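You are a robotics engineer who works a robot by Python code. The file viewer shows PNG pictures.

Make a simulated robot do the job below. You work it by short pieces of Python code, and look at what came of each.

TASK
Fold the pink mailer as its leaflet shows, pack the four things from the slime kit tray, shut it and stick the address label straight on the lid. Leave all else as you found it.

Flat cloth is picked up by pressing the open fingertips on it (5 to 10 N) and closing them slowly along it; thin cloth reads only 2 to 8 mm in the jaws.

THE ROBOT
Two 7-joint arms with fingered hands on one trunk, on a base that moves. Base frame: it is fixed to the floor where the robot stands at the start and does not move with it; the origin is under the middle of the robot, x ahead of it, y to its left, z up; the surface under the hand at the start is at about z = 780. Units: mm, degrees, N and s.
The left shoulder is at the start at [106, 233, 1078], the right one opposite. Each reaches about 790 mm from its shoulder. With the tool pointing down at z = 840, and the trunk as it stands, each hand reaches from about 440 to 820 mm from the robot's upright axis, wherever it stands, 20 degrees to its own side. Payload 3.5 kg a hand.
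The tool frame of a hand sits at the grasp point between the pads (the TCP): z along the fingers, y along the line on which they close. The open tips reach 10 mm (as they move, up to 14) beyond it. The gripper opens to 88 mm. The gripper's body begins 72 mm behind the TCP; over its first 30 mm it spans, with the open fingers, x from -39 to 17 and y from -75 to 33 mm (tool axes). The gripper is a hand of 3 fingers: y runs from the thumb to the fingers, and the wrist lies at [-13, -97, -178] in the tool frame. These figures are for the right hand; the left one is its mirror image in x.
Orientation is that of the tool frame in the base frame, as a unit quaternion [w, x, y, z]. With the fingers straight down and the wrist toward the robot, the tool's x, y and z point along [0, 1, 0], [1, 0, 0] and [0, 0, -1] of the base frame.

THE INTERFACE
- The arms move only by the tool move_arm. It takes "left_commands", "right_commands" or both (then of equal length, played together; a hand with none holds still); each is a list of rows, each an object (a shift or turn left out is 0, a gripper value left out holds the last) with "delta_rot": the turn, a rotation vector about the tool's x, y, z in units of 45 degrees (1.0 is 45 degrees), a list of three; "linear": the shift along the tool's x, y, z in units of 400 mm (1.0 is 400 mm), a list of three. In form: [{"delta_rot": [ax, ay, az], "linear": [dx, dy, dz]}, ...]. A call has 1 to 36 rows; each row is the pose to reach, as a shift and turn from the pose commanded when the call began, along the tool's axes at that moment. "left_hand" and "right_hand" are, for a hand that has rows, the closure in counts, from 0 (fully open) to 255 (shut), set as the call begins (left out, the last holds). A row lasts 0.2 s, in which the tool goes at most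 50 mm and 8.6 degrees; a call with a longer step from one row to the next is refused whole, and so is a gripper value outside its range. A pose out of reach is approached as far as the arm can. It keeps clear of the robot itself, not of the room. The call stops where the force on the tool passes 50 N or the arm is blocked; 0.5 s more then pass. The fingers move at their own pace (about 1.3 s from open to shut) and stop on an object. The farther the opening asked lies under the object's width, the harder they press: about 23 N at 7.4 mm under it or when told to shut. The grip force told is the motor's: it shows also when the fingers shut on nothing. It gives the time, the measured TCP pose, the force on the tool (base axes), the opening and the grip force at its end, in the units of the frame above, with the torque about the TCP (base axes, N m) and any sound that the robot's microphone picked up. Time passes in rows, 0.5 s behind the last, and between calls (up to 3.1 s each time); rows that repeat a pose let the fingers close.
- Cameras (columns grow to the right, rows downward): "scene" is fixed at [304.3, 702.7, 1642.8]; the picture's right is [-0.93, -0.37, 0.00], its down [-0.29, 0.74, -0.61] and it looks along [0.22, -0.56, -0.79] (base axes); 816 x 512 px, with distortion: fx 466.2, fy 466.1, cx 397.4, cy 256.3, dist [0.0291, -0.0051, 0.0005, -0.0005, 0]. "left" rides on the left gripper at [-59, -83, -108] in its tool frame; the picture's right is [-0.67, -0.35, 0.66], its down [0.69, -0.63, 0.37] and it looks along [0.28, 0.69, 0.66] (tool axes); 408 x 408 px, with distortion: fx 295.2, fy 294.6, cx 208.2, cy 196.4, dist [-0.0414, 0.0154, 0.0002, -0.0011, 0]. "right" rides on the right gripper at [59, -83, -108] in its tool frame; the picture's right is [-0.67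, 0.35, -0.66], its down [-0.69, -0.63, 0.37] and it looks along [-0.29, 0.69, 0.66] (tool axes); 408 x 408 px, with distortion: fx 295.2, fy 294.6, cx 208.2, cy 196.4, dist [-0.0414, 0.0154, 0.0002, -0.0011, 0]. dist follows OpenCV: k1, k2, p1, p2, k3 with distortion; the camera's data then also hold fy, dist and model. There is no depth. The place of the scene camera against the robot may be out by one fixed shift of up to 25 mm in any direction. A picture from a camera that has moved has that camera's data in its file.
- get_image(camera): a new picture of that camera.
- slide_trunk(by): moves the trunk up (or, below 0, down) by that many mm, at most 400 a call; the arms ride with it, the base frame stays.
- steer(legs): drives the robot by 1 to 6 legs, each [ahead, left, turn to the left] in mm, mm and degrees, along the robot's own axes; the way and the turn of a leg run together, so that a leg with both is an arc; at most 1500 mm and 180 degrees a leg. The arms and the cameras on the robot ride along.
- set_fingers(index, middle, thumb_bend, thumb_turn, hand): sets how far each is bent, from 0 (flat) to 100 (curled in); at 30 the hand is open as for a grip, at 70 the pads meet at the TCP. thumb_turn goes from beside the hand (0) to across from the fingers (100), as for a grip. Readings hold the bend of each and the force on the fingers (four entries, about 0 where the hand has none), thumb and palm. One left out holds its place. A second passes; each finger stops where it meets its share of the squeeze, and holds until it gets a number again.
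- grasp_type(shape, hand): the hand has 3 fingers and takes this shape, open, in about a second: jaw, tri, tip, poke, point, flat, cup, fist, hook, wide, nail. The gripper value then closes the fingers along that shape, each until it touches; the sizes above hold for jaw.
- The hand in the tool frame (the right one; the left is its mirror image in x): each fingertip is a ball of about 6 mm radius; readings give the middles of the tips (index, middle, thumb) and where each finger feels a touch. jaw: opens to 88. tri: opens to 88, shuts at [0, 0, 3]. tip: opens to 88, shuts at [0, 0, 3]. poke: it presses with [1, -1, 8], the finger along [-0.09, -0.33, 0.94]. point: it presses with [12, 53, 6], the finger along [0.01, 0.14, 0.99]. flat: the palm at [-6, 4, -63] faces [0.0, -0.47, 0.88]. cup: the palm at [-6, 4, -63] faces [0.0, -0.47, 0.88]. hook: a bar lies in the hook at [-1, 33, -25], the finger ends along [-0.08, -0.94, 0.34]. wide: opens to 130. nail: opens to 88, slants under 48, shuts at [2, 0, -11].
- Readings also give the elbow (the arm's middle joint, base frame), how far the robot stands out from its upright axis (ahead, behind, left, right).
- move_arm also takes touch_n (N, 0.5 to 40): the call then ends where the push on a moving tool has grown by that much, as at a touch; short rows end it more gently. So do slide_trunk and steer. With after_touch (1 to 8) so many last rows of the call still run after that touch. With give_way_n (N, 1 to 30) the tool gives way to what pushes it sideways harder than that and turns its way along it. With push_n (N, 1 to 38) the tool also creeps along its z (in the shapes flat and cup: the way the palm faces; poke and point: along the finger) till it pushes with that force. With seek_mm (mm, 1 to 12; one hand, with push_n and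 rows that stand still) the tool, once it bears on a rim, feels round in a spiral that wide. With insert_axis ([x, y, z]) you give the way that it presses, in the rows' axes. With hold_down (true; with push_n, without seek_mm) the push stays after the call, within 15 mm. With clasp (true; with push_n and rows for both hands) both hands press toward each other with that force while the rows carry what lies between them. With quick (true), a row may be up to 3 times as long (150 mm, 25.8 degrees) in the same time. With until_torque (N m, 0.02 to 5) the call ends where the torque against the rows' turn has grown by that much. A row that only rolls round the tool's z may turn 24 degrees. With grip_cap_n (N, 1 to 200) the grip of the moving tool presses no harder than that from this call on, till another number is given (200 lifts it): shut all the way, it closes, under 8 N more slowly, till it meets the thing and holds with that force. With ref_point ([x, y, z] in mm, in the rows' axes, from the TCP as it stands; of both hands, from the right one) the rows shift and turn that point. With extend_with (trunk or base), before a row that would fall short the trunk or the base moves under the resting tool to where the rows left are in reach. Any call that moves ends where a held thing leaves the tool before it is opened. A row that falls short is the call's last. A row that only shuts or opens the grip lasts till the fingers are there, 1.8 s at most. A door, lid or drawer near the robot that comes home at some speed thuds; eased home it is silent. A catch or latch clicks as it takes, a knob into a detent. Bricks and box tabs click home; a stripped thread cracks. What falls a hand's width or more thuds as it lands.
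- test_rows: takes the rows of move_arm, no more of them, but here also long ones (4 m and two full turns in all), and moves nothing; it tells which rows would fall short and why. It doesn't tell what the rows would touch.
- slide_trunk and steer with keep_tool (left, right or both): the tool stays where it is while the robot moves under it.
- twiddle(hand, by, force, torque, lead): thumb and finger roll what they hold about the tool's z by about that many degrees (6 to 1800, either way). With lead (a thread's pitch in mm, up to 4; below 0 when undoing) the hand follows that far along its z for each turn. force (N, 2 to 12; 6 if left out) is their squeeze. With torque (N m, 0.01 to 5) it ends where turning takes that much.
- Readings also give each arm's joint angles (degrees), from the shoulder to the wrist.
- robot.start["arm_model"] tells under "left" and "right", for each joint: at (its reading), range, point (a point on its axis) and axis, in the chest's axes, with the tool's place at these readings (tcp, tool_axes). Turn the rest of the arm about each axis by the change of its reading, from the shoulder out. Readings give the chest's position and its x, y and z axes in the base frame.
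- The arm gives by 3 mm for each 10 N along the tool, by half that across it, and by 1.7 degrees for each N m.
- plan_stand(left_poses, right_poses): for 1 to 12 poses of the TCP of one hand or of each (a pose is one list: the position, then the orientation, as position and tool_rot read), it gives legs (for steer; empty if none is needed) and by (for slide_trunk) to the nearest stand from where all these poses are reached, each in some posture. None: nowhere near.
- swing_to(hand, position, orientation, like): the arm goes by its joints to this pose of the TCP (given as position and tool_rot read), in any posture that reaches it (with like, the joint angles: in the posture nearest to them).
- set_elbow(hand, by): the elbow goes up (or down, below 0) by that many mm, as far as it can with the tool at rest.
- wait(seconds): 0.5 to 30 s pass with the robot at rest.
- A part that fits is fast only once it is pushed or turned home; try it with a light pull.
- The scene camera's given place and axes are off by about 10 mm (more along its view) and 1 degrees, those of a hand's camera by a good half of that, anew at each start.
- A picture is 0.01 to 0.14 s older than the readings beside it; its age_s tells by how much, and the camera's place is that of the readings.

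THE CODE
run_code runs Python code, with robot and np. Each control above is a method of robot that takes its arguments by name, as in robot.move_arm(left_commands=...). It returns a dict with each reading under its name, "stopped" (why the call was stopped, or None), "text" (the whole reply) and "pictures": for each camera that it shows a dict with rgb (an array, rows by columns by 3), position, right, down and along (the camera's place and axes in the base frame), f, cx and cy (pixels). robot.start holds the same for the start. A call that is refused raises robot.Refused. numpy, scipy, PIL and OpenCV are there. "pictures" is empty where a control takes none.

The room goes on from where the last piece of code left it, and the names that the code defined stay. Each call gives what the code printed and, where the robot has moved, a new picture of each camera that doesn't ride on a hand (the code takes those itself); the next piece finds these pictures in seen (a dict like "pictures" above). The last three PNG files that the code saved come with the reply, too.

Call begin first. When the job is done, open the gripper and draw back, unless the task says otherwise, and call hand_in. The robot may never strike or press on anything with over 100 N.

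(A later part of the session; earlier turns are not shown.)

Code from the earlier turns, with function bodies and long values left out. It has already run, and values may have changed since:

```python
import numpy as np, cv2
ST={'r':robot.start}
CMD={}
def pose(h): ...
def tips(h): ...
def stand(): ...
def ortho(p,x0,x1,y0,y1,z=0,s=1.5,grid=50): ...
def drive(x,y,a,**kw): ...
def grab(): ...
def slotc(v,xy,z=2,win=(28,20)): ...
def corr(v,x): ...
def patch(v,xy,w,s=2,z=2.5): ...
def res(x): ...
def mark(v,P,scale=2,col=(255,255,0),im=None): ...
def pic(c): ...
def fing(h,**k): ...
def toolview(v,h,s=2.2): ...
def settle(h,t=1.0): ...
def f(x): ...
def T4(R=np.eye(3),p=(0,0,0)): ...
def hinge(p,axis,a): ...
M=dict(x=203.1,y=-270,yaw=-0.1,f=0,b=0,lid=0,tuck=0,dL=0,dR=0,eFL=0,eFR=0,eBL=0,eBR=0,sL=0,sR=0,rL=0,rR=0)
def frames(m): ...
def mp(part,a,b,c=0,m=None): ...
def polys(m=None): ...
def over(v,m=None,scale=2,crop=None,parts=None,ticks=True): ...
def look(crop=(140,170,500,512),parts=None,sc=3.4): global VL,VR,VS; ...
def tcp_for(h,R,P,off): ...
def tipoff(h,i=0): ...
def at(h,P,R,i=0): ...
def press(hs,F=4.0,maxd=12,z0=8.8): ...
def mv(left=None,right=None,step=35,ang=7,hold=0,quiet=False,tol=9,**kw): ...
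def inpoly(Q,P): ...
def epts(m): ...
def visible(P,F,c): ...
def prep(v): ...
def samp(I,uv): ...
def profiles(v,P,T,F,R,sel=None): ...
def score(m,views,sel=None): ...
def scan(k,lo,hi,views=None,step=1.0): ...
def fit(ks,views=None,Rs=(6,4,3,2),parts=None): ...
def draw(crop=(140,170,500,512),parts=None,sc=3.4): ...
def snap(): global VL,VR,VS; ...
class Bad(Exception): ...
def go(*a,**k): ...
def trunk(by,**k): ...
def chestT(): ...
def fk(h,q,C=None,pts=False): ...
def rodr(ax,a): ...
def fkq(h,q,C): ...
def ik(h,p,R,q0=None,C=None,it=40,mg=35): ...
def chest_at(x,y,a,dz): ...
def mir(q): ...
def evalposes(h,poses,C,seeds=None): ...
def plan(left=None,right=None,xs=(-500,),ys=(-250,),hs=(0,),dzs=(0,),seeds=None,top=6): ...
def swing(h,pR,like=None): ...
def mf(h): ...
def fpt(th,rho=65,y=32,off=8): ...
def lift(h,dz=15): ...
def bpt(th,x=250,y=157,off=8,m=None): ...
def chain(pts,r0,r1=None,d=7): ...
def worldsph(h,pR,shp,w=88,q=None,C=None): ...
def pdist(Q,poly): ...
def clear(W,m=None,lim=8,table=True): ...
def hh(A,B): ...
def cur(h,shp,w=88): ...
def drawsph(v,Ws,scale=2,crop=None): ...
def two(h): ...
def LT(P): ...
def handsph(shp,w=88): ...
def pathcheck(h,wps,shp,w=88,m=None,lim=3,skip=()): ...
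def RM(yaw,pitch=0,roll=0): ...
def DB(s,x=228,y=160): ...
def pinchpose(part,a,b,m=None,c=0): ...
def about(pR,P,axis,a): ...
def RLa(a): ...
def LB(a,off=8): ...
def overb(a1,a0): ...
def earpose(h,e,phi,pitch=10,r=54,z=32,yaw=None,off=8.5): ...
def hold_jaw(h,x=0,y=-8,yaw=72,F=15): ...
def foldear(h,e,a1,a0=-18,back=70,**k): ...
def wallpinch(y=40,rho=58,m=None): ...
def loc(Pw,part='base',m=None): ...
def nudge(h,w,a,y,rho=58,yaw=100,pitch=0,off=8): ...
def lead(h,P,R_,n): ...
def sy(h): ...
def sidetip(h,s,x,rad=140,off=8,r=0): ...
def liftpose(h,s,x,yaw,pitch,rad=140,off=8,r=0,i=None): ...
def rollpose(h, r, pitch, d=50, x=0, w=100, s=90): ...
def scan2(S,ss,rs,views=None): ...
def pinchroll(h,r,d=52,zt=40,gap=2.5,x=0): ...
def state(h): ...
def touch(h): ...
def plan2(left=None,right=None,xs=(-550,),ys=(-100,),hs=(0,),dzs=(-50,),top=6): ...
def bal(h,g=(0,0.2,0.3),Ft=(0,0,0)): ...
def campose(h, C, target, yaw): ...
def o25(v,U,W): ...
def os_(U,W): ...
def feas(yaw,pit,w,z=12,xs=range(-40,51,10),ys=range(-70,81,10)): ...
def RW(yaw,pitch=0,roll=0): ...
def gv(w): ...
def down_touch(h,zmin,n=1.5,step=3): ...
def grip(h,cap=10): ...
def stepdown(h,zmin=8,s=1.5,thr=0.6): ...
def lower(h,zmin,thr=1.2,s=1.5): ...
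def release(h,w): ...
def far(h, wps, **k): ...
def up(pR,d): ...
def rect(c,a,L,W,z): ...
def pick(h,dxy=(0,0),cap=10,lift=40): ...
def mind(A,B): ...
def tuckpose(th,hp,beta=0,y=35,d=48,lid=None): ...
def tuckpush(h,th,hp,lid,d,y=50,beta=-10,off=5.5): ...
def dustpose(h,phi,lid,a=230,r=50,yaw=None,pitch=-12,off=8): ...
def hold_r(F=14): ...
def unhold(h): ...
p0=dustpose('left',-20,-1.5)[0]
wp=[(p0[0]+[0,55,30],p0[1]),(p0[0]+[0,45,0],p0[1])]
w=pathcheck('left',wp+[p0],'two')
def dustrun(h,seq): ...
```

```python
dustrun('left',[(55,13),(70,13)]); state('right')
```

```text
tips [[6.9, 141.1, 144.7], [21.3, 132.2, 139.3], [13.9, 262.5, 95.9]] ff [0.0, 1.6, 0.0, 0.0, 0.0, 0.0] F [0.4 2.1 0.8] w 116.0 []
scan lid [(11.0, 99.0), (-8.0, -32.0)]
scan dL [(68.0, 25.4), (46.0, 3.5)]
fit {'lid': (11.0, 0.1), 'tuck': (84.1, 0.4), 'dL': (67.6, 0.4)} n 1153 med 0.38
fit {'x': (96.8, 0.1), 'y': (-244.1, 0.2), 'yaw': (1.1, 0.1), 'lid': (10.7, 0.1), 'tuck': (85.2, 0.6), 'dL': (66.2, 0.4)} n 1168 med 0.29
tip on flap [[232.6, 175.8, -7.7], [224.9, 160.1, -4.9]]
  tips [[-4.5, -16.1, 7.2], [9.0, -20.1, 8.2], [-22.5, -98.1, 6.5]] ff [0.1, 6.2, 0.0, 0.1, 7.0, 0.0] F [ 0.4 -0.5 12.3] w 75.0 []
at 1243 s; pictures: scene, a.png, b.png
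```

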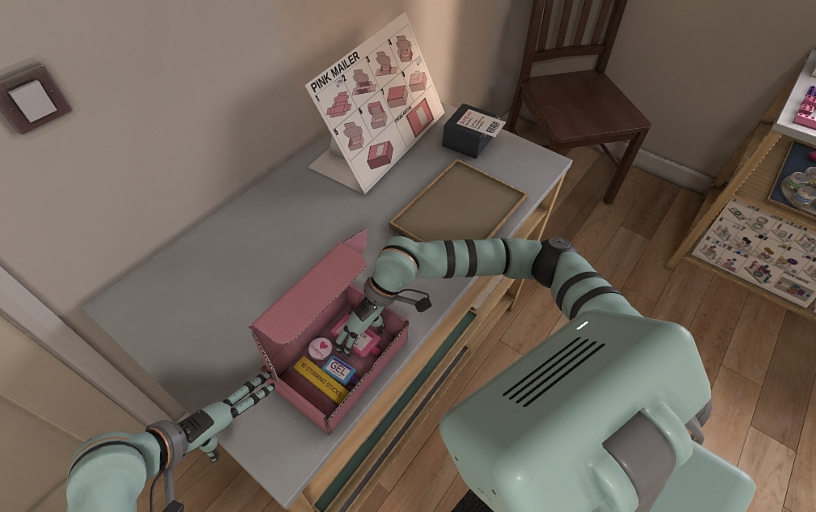

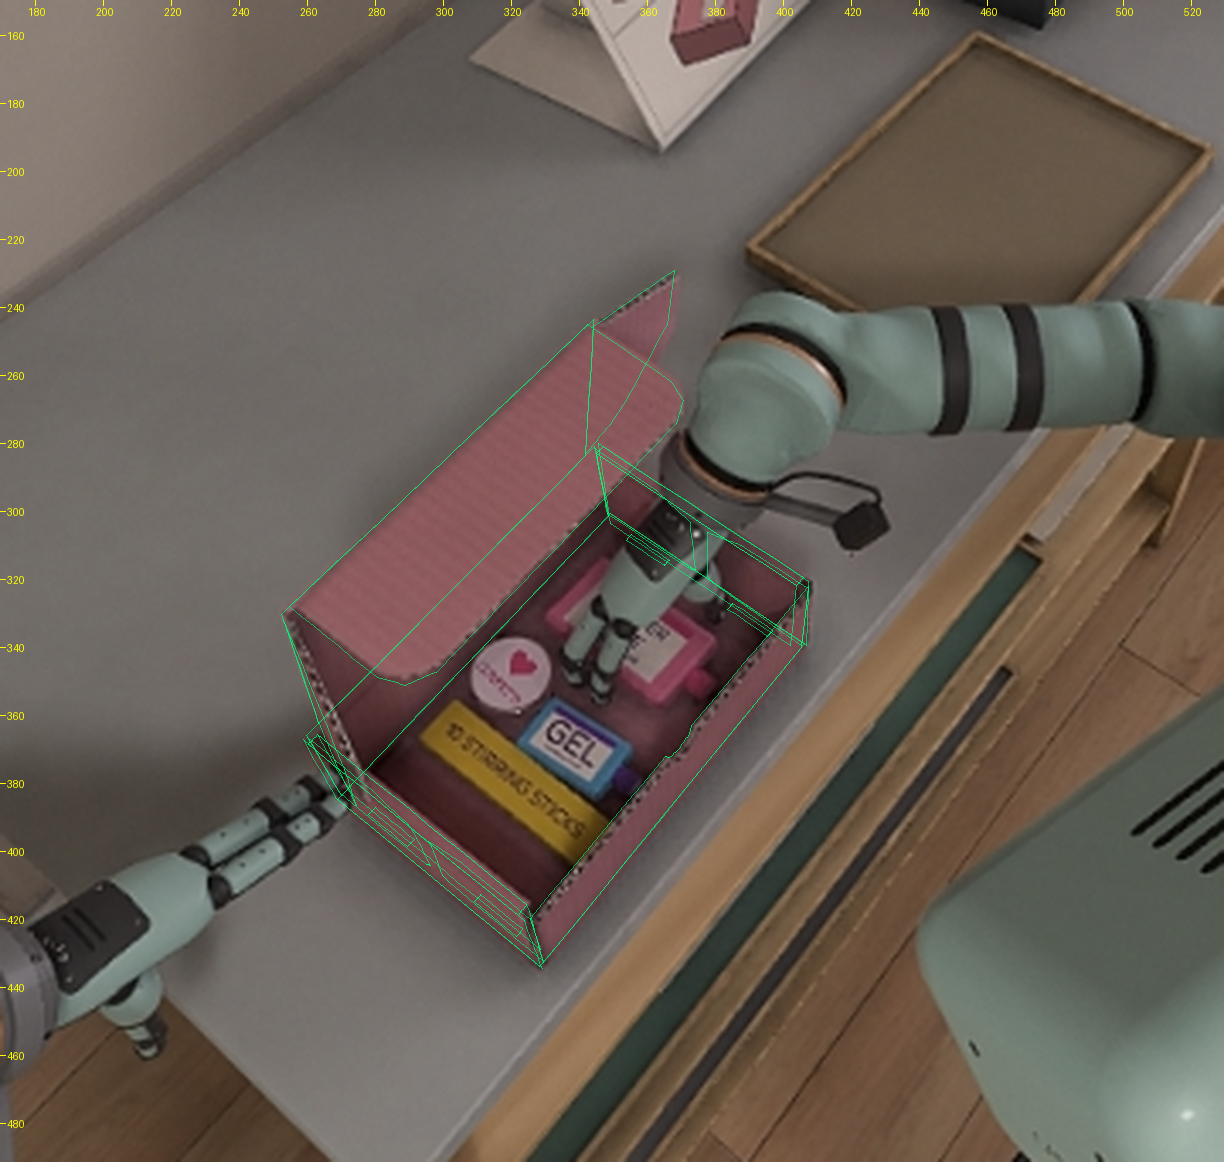

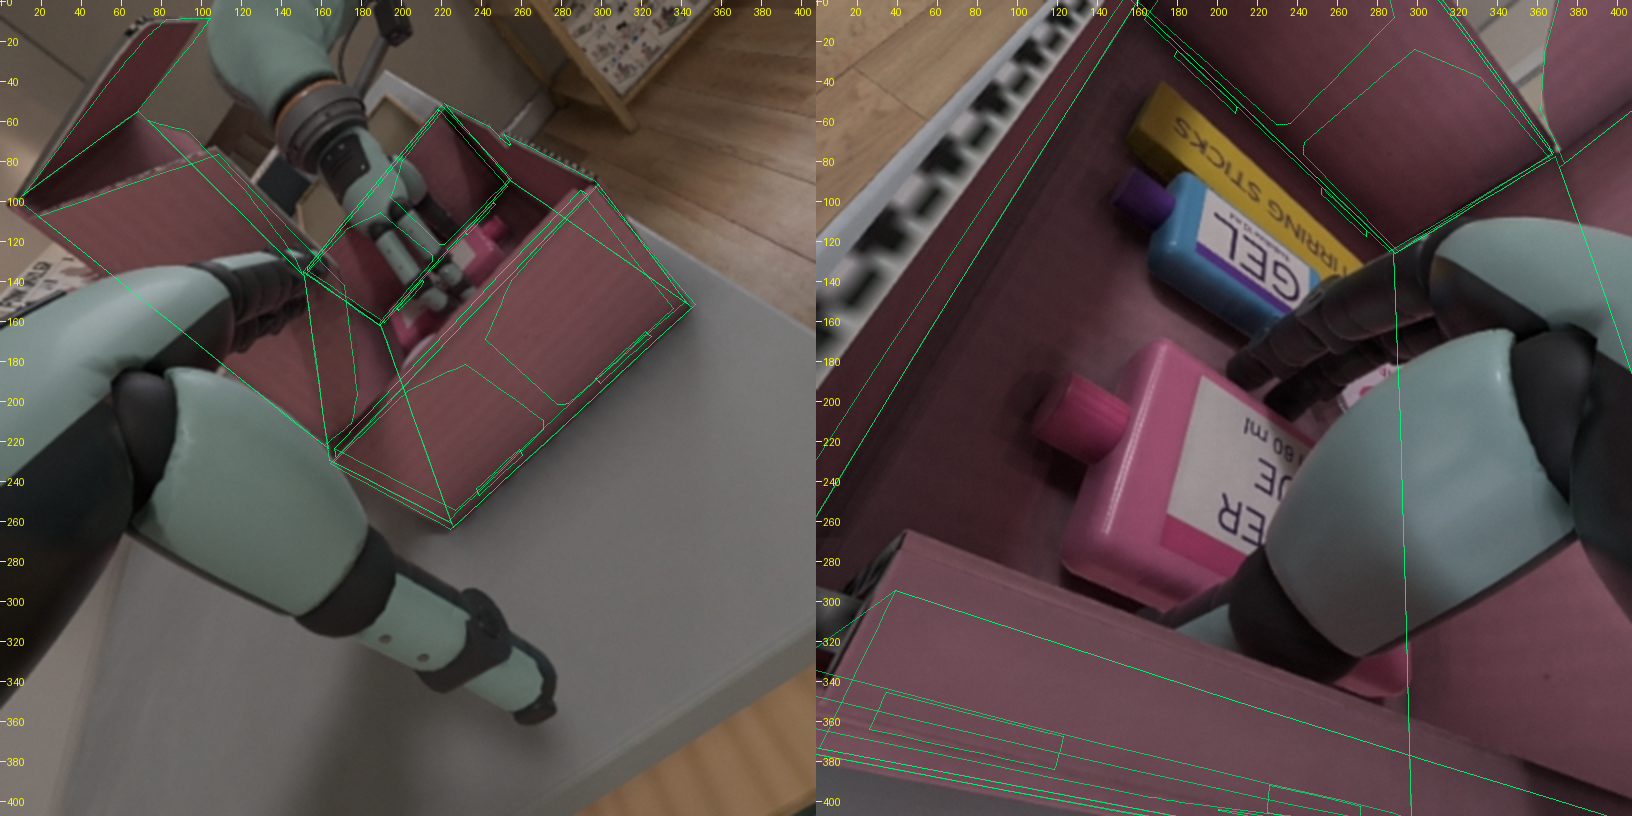

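```python
dustrun('left',[(80,9),(92,8),(102,7)]); state('right')
```

```text
tips [[4.2, 111.9, 153.1], [18.8, 106.8, 146.1], [3.7, 234.4, 102.9]] ff [0.0, 1.6, 0.0, 0.1, 0.0, 0.1] F [-0.4  1.6 -0.3] w 117.5 []
scan lid [(0.0, 86.3), (24.0, -6.7)]
scan dL [(105.0, 21.5), (122.0, 12.7), (85.0, 8.4)]
fit {'lid': (0.8, 0.1), 'tuck': (86.5, 0.2), 'dL': (103.9, 0.5)} n 1219 med 0.48
fit {'x': (97.4, 0.1), 'y': (-243.7, 0.1), 'yaw': (1.1, 0.1), 'lid': (1.0, 0.1), 'tuck': (86.3, 0.2), 'dL': (104.1, 0.5)} n 1233 med 0.37
tip on flap [[229.9, 180.6, -22.2], [223.0, 167.6, -13.8]]
  tips [[-4.6, -16.3, 8.6], [8.9, -20.4, 9.6], [-23.1, -97.9, 8.3]] ff [0.1, 6.9, 0.0, 0.0, 5.6, 0.0] F [ 0.3 -1.1 12.8] w 71.5 []
at 1245 s; pictures: scene, a.png, b.png
```

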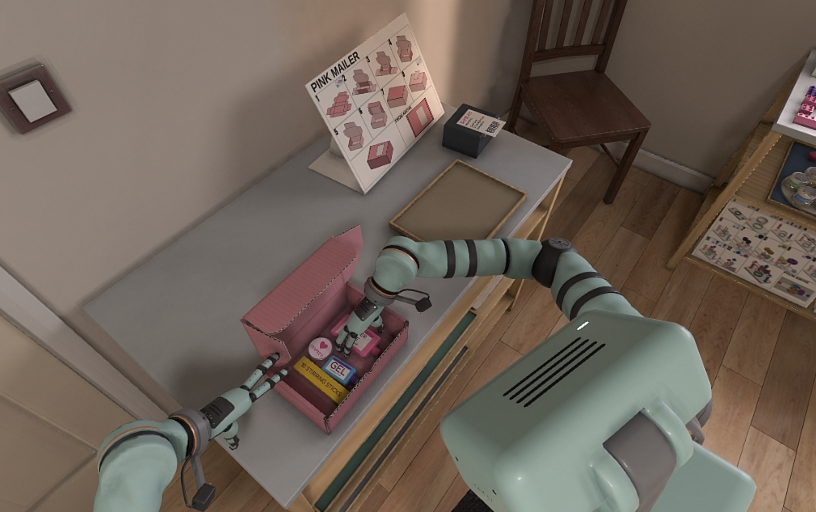

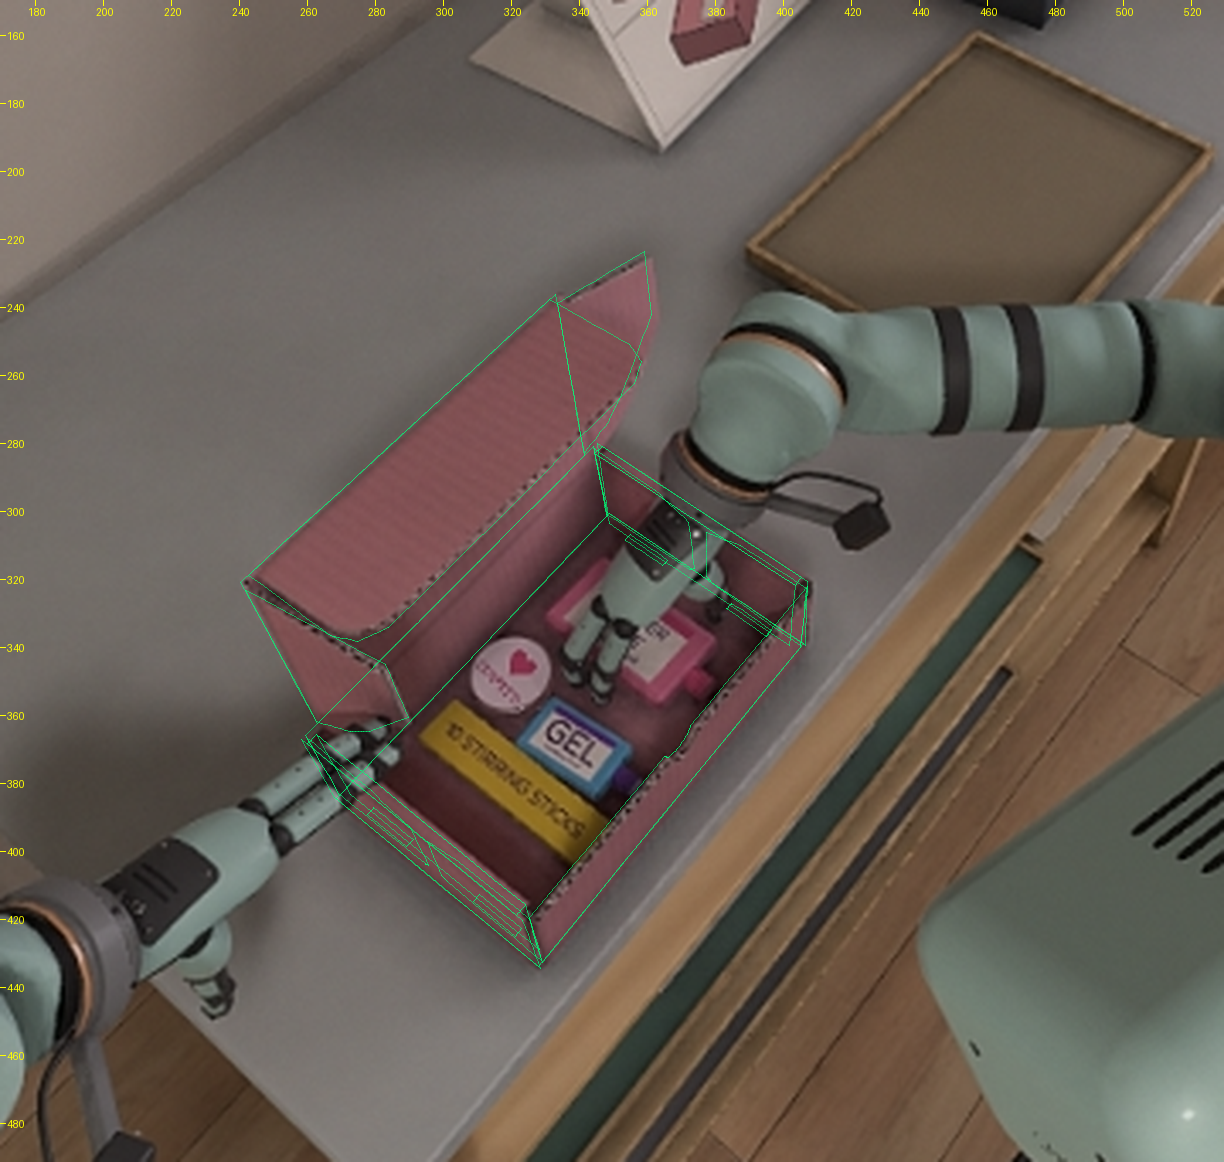

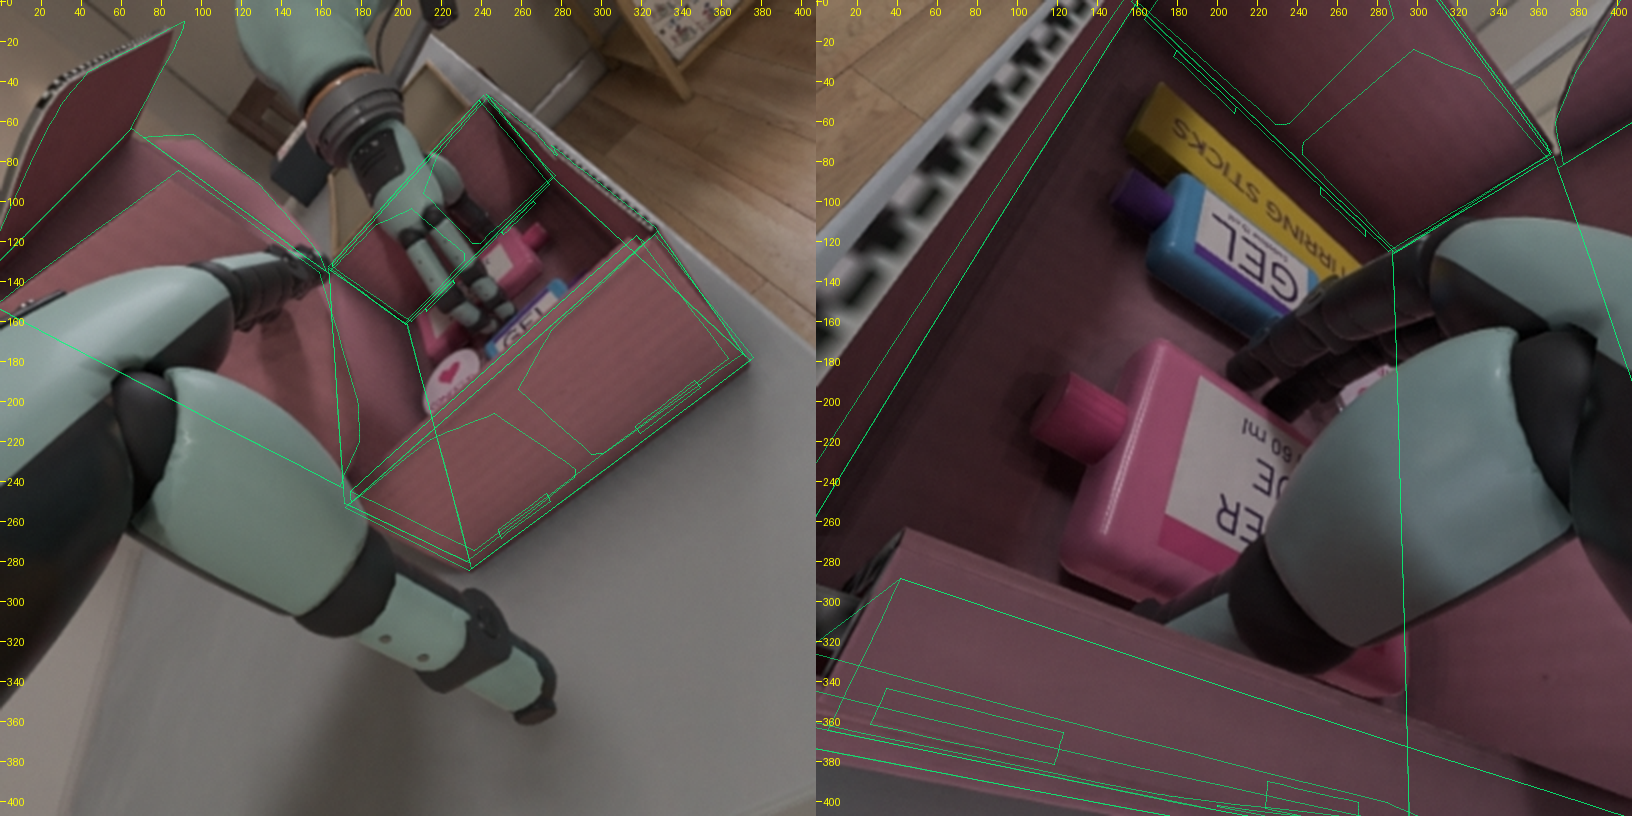

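```python
dustrun('left',[(102,1),(110,-1),(117,-3)]); state('right'); touch('left')
```

```text
tips [[22.3, 96.2, 161.6], [46.5, 88.7, 162.5], [16.3, 218.6, 111.6]] ff [0.0, 1.9, 0.0, 0.1, 0.0, 0.0] F [-0.7  1.2  0.1] w 117.5 []
scan lid [(-8.0, 69.7), (12.0, 8.1), (25.0, -6.4)]
scan dL [(126.0, 10.3), (135.0, 9.6), (106.0, 8.2)]
fit {'lid': (-9.4, 0.1), 'tuck': (87.9, 0.2), 'dL': (125.2, 1.0)} n 1264 med 0.33
fit {'x': (97.4, 0.1), 'y': (-244.2, 0.1), 'yaw': (1.0, 0.1), 'lid': (-9.9, 0.1), 'tuck': (87.8, 0.2), 'dL': (124.8, 0.9)} n 1295 med 0.37
tip on flap [[226.1, 173.3, -32.2], [231.8, 158.2, -12.7]]
  tips [[-4.5, -15.9, 8.4], [11.1, -20.4, 9.3], [-23.1, -97.5, 8.3]] ff [0.0, 6.4, 0.0, 0.1, 6.4, 0.0] F [ 0.6 -1.2 12.5] w 70.8 []
  touch [None, [50.7, 83.0, 163.7], None] bend [0.0, 0.0, 32.0, 100.0] grip 1.6 tq [-0.01, -0.02, -0.02]
at 1248 s; pictures: scene, a.png, b.png
```

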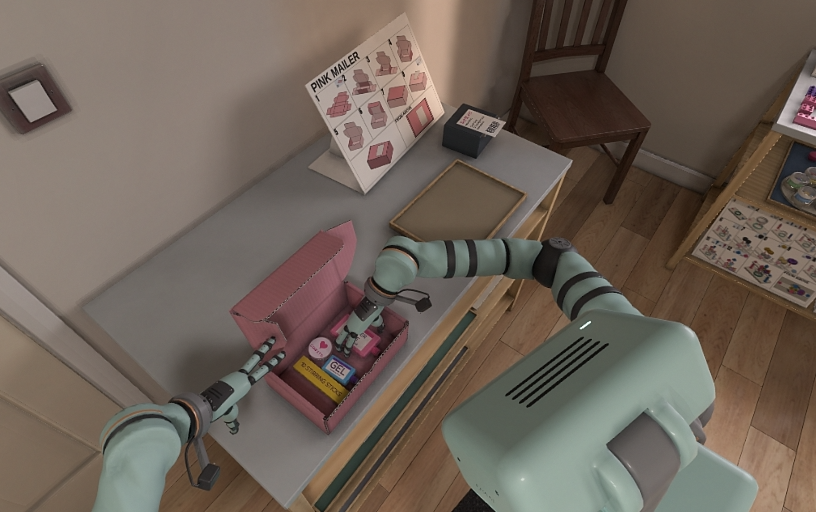

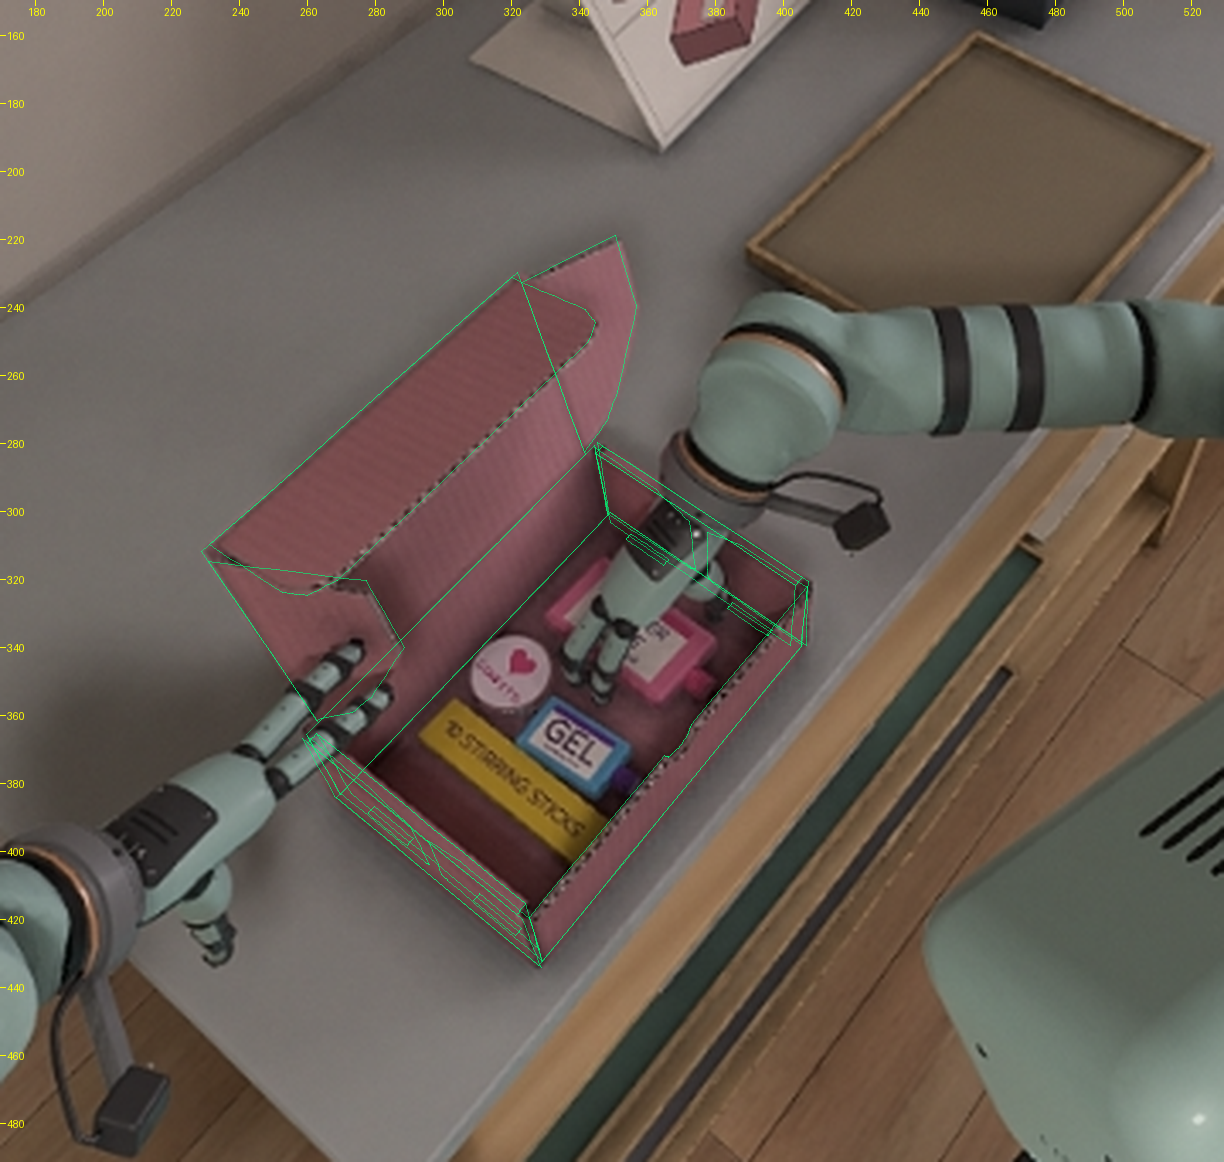

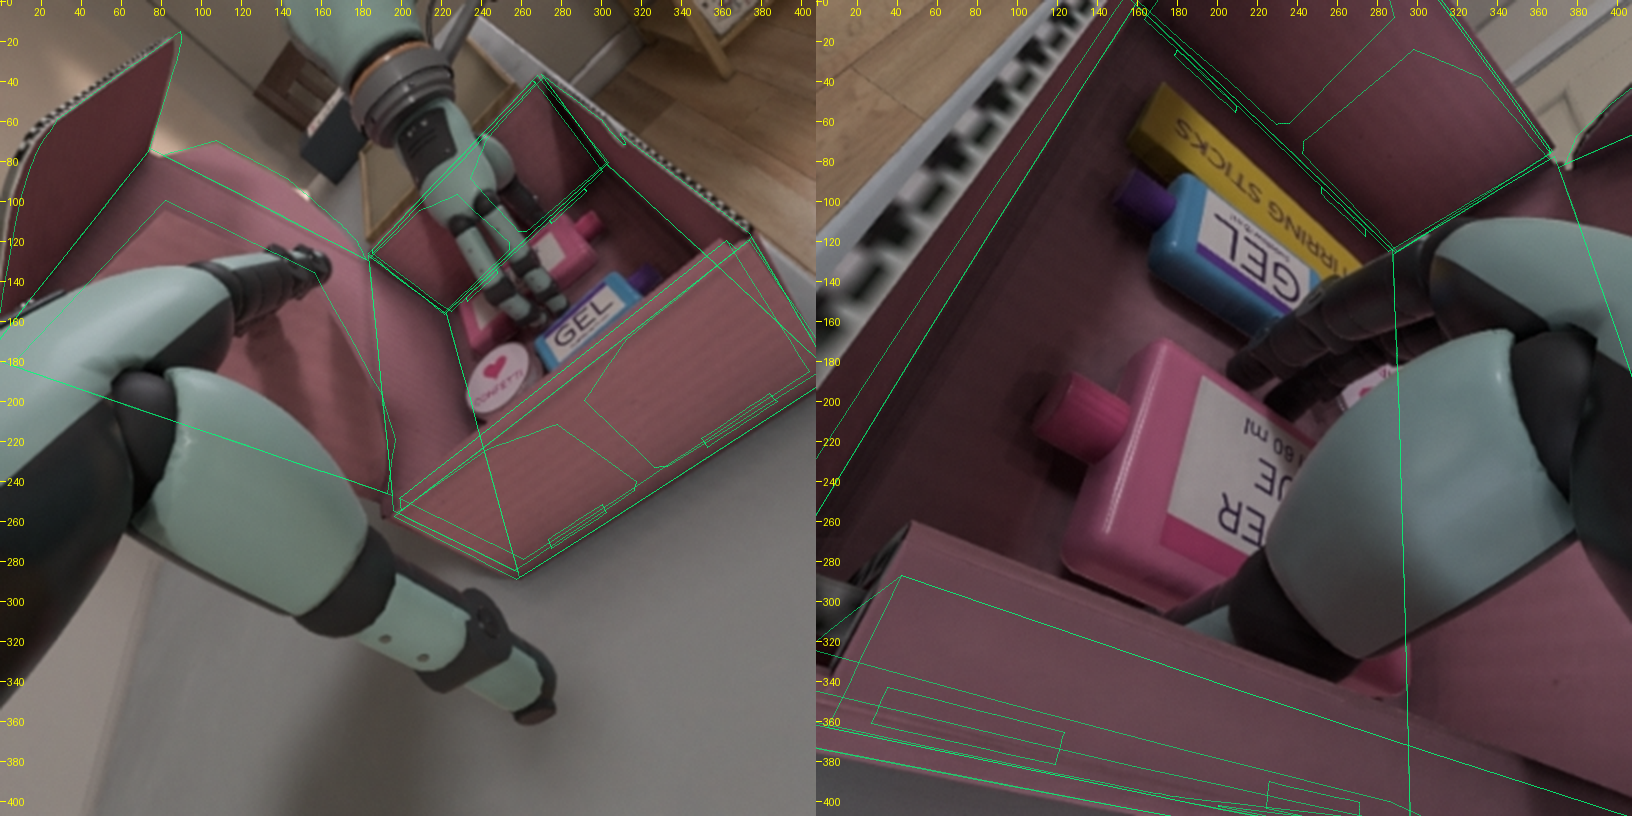

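```python
def flapang(h,lid=None):
    p_,R_=pose(h); sg=1 if h=='left' else -1; out=[]
    for t in ST['r'][h+'_touch'][:2]:
        if t:
            q=loc(p_+R_@np.array(t),'lid'); v=np.array([sg*q[1]-107.7,q[2]]); r=np.linalg.norm(v)
            out.append((round(np.degrees(np.arctan2(v[1],v[0])+1.8/r),1),round(r,1),round(q[0],1)))
    print('flap from touch',out)
flapang('left')
dustrun('left',[(121,-10),(126,-12),(131,-14)]); flapang('left'); touch('left')
```

```text
flap from touch [(np.float64(120.9), np.float64(51.0), np.float64(233.8))]
  tips [[33.2, 86.7, 159.7], [53.4, 82.2, 156.1], [21.1, 208.6, 109.4]] ff [0.0, 1.8, 0.0, 0.1, 0.0, 0.0] F [-1.7  1.5  0.3] w 117.5 []
scan lid [(-8.0, 70.4), (5.0, -5.1), (13.0, -5.2)]
scan dL [(135.0, 13.5), (113.0, 7.4)]
fit {'lid': (-10.7, 0.1), 'tuck': (88.1, 0.2), 'dL': (130.4, 0.9)} n 1246 med 0.33
fit {'x': (97.7, 0.1), 'y': (-243.8, 0.1), 'yaw': (0.8, 0.1), 'lid': (-10.7, 0.1), 'tuck': (87.9, 0.2), 'dL': (130.3, 1.0)} n 1245 med 0.28
tip on flap [[225.4, 169.3, -24.3], [226.2, 156.5, -7.7]]
flap from touch [(np.float64(132.3), np.float64(49.5), np.float64(228.2))]
  touch [None, [57.5, 75.8, 157.1], None] bend [0.0, 0.0, 32.0, 100.0] grip 0.5 tq [-0.1, -0.05, -0.01]
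at 1250 s; pictures: scene, a.png, b.png
```

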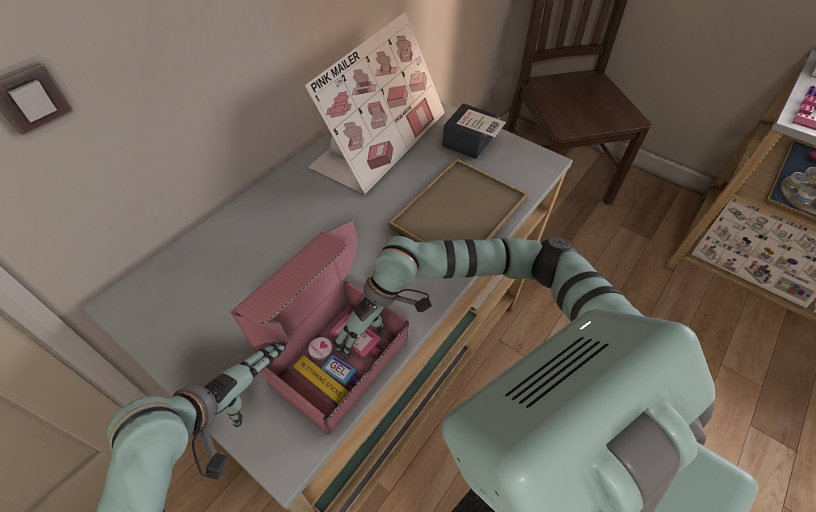

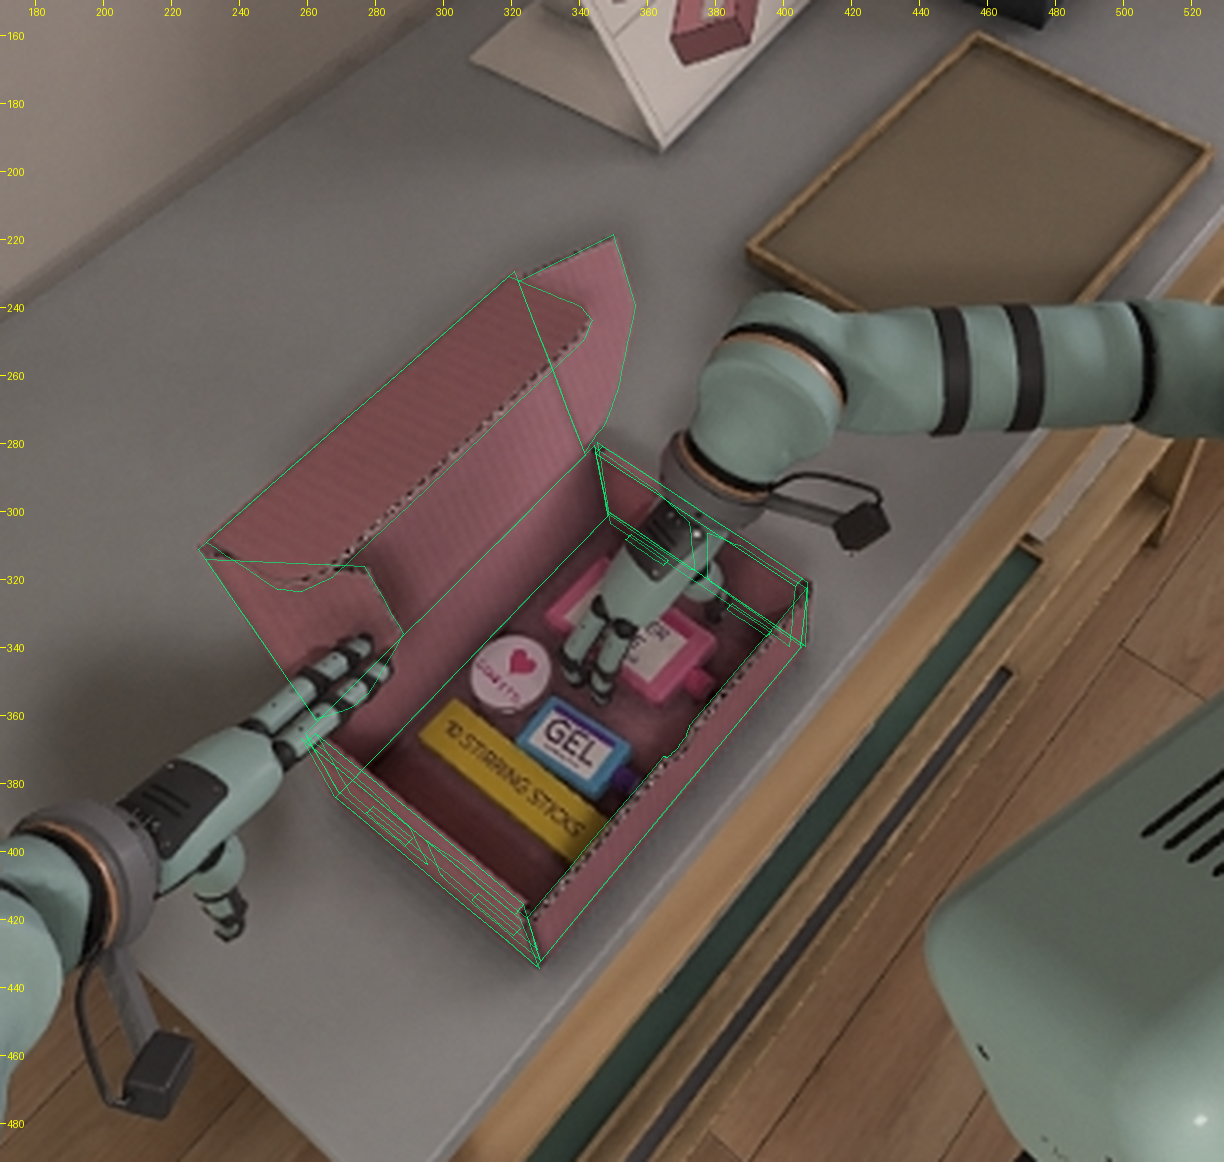

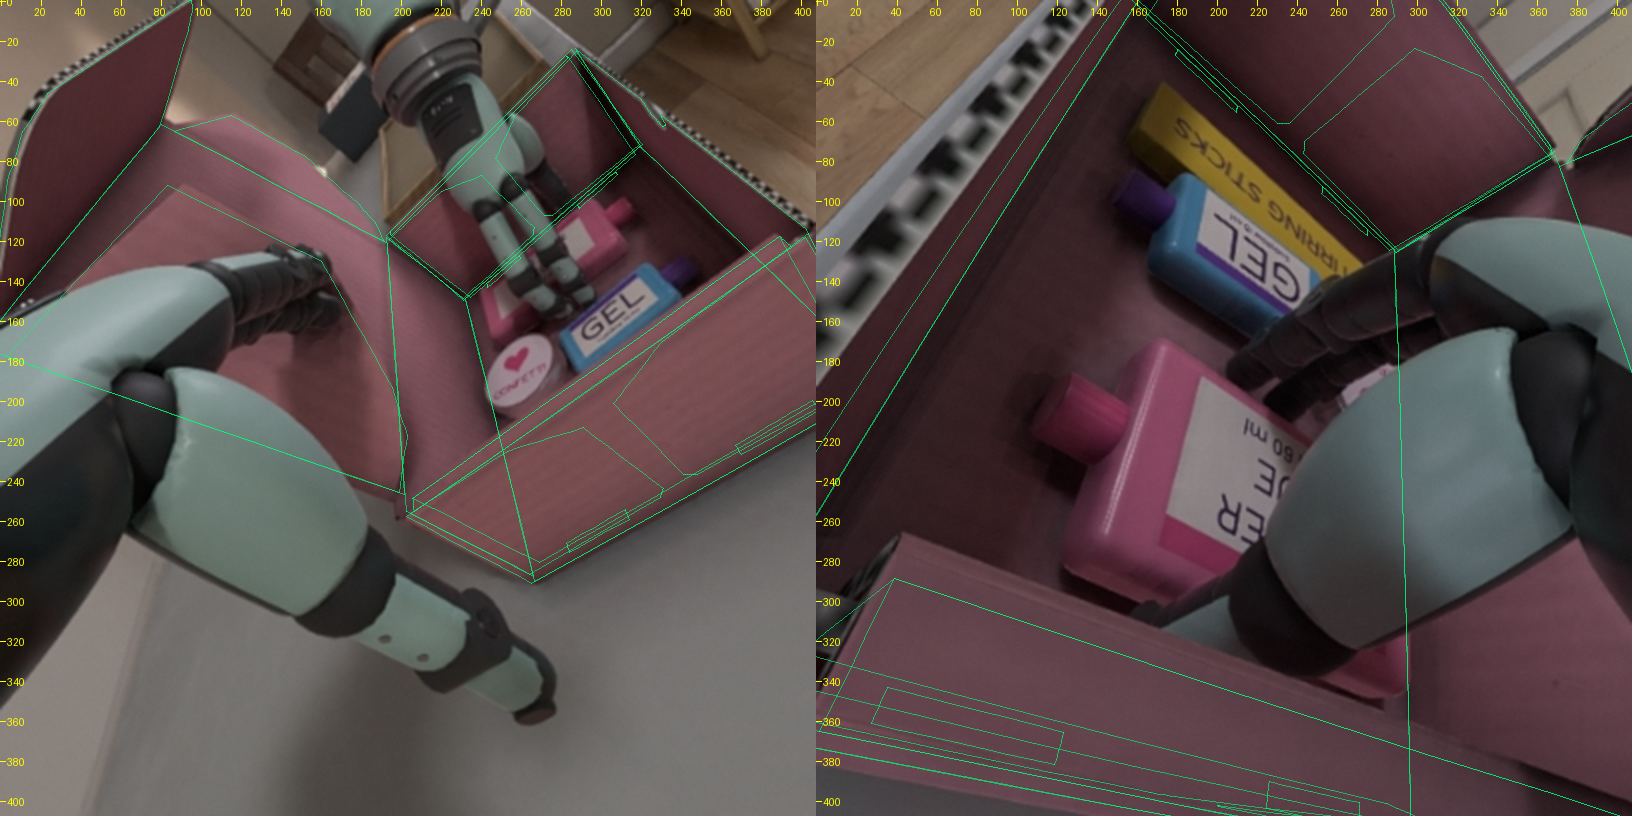

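```python
robot.wait(seconds=1.0)
go(left=[dustpose('left',phi,l)[0] for phi,l in [(120,-8),(105,-4),(90,-2),(72,-2)]],step=6,ang=4,hold=3); state('left')
M['dL']=93; M['lid']=-3; snap(); scan('lid',-15,15); scan('dL',75,115); fit('lid tuck dL'); fit('x y yaw lid tuck dL'); draw(crop=(170,150,530,492))
```

```text
tips [[26.1, 137.2, 157.5], [44.5, 128.6, 153.1], [35.9, 259.3, 107.2]] ff [0.0, 0.1, 0.0, 0.0, 0.1, 0.1] F [ 0.3  0.2 -0.1] w 117.5 []
scan lid [(-8.0, 119.5), (15.0, 12.2)]
scan dL [(92.0, 27.4), (75.0, 23.9), (115.0, 19.2)]
fit {'lid': (-7.9, 0.1), 'tuck': (87.9, 0.2), 'dL': (95.7, 0.5)} n 1286 med 0.26
fit {'x': (97.4, 0.1), 'y': (-244.4, 0.1), 'yaw': (0.7, 0.1), 'lid': (-8.2, 0.1), 'tuck': (87.9, 0.2), 'dL': (95.1, 0.5)} n 1291 med 0.31
at 1254 s; pictures: scene, a.png, b.png
```

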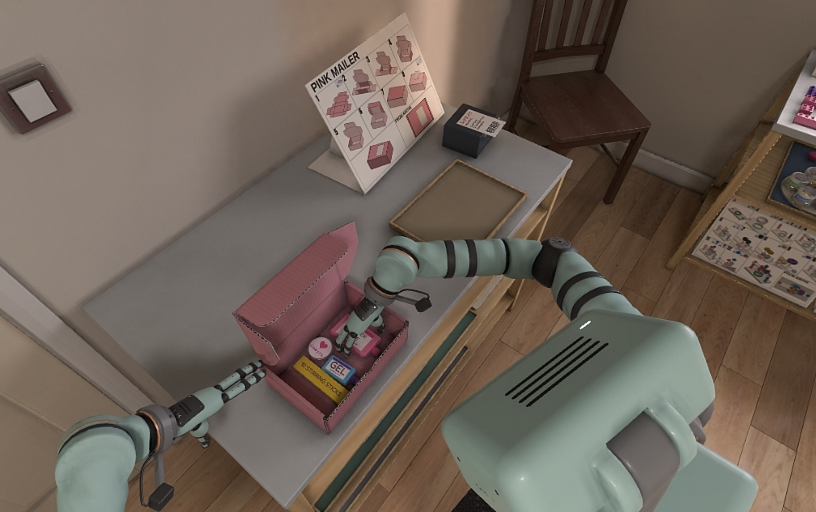

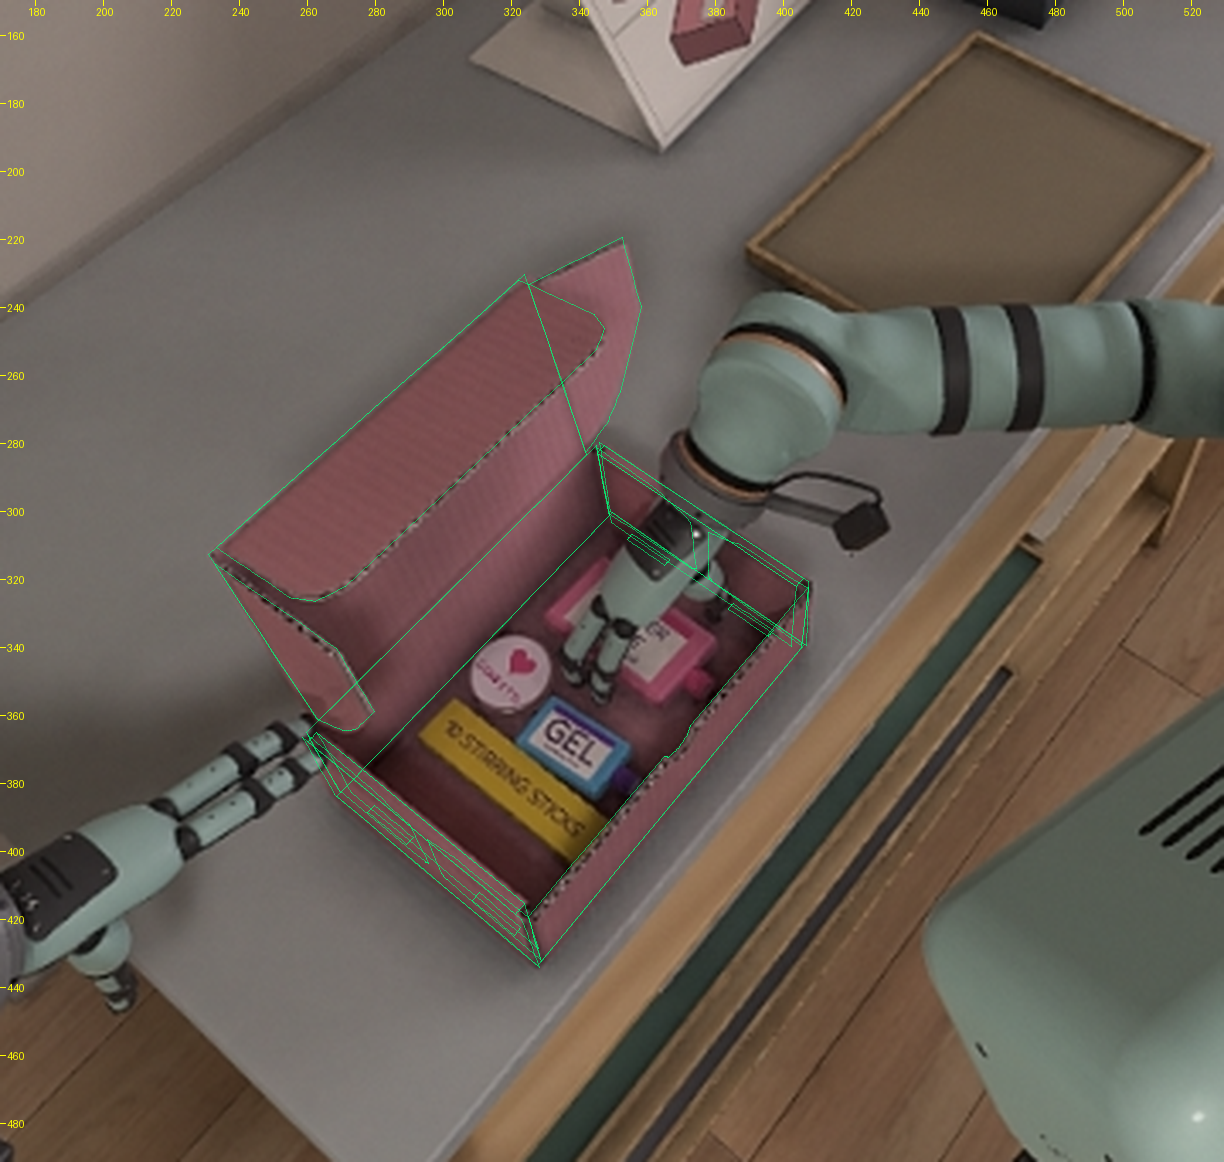

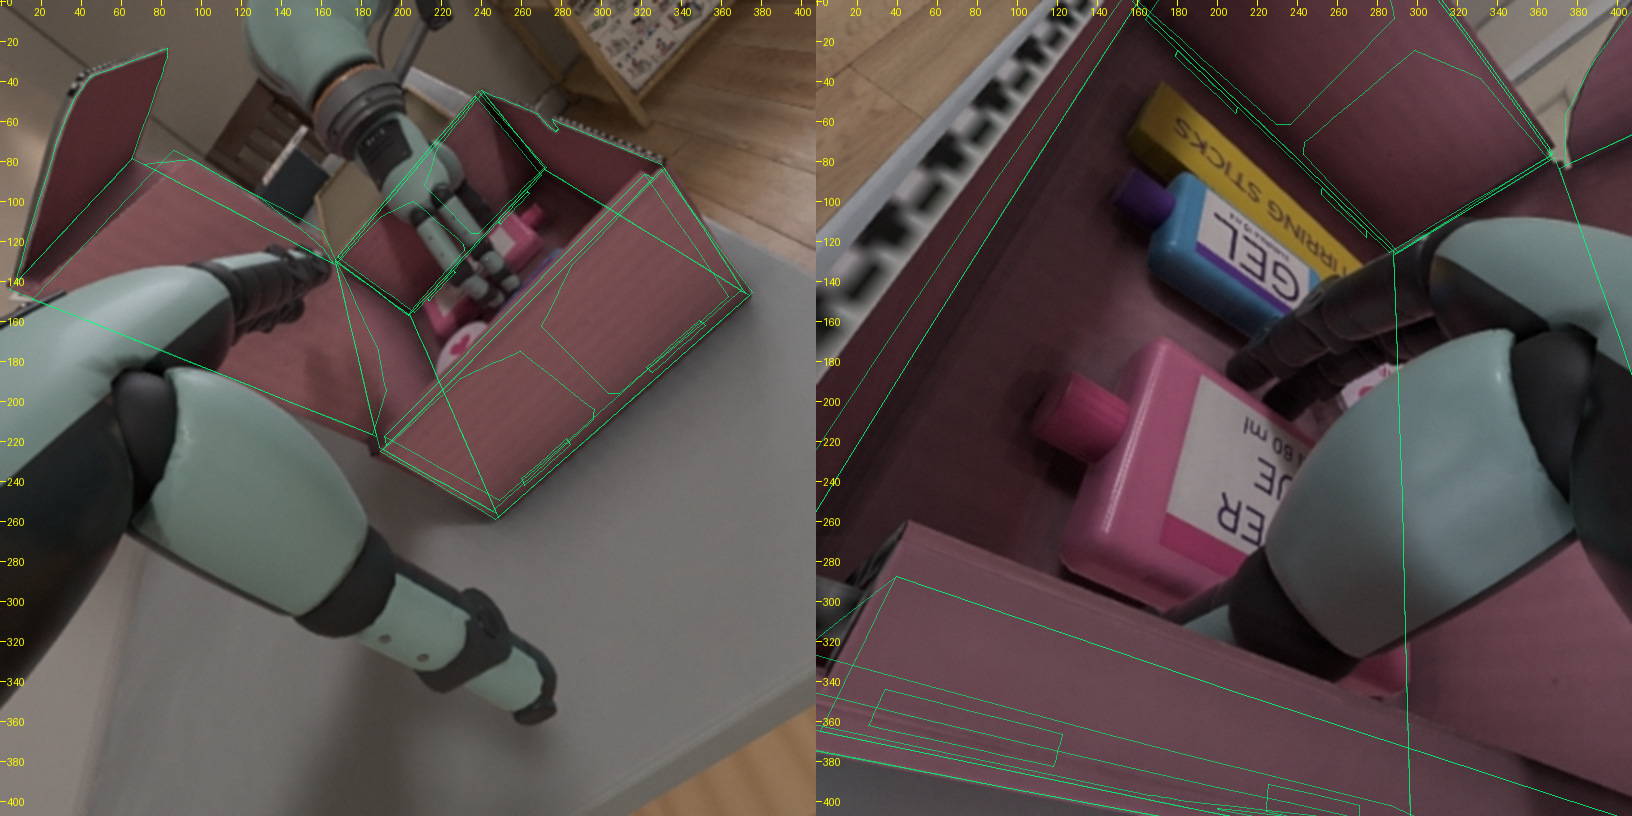

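```python
c=CMD['left']; go(left=[(c[0]+[-20,40,10],None)],step=15,hold=1)
print(ST['r']['left_joint angles'],ST['r']['right_joint angles'], stand())
print(robot.start['arm_model']['left'][0].keys() if isinstance(robot.start['arm_model']['left'],list) else robot.start['arm_model']['left'].keys())
```

```text
[52.2, 68.1, -22.0, 100.1, 138.0, -86.4, -22.4] [66.3, 49.3, -50.0, 94.4, -110.5, 73.2, 125.0] [-429.9 -140.1   -8. ]
dict_keys(['at', 'range', 'point', 'axis', 'slides', 'tcp', 'tool_axes'])
at 1255 s; pictures: scene
```

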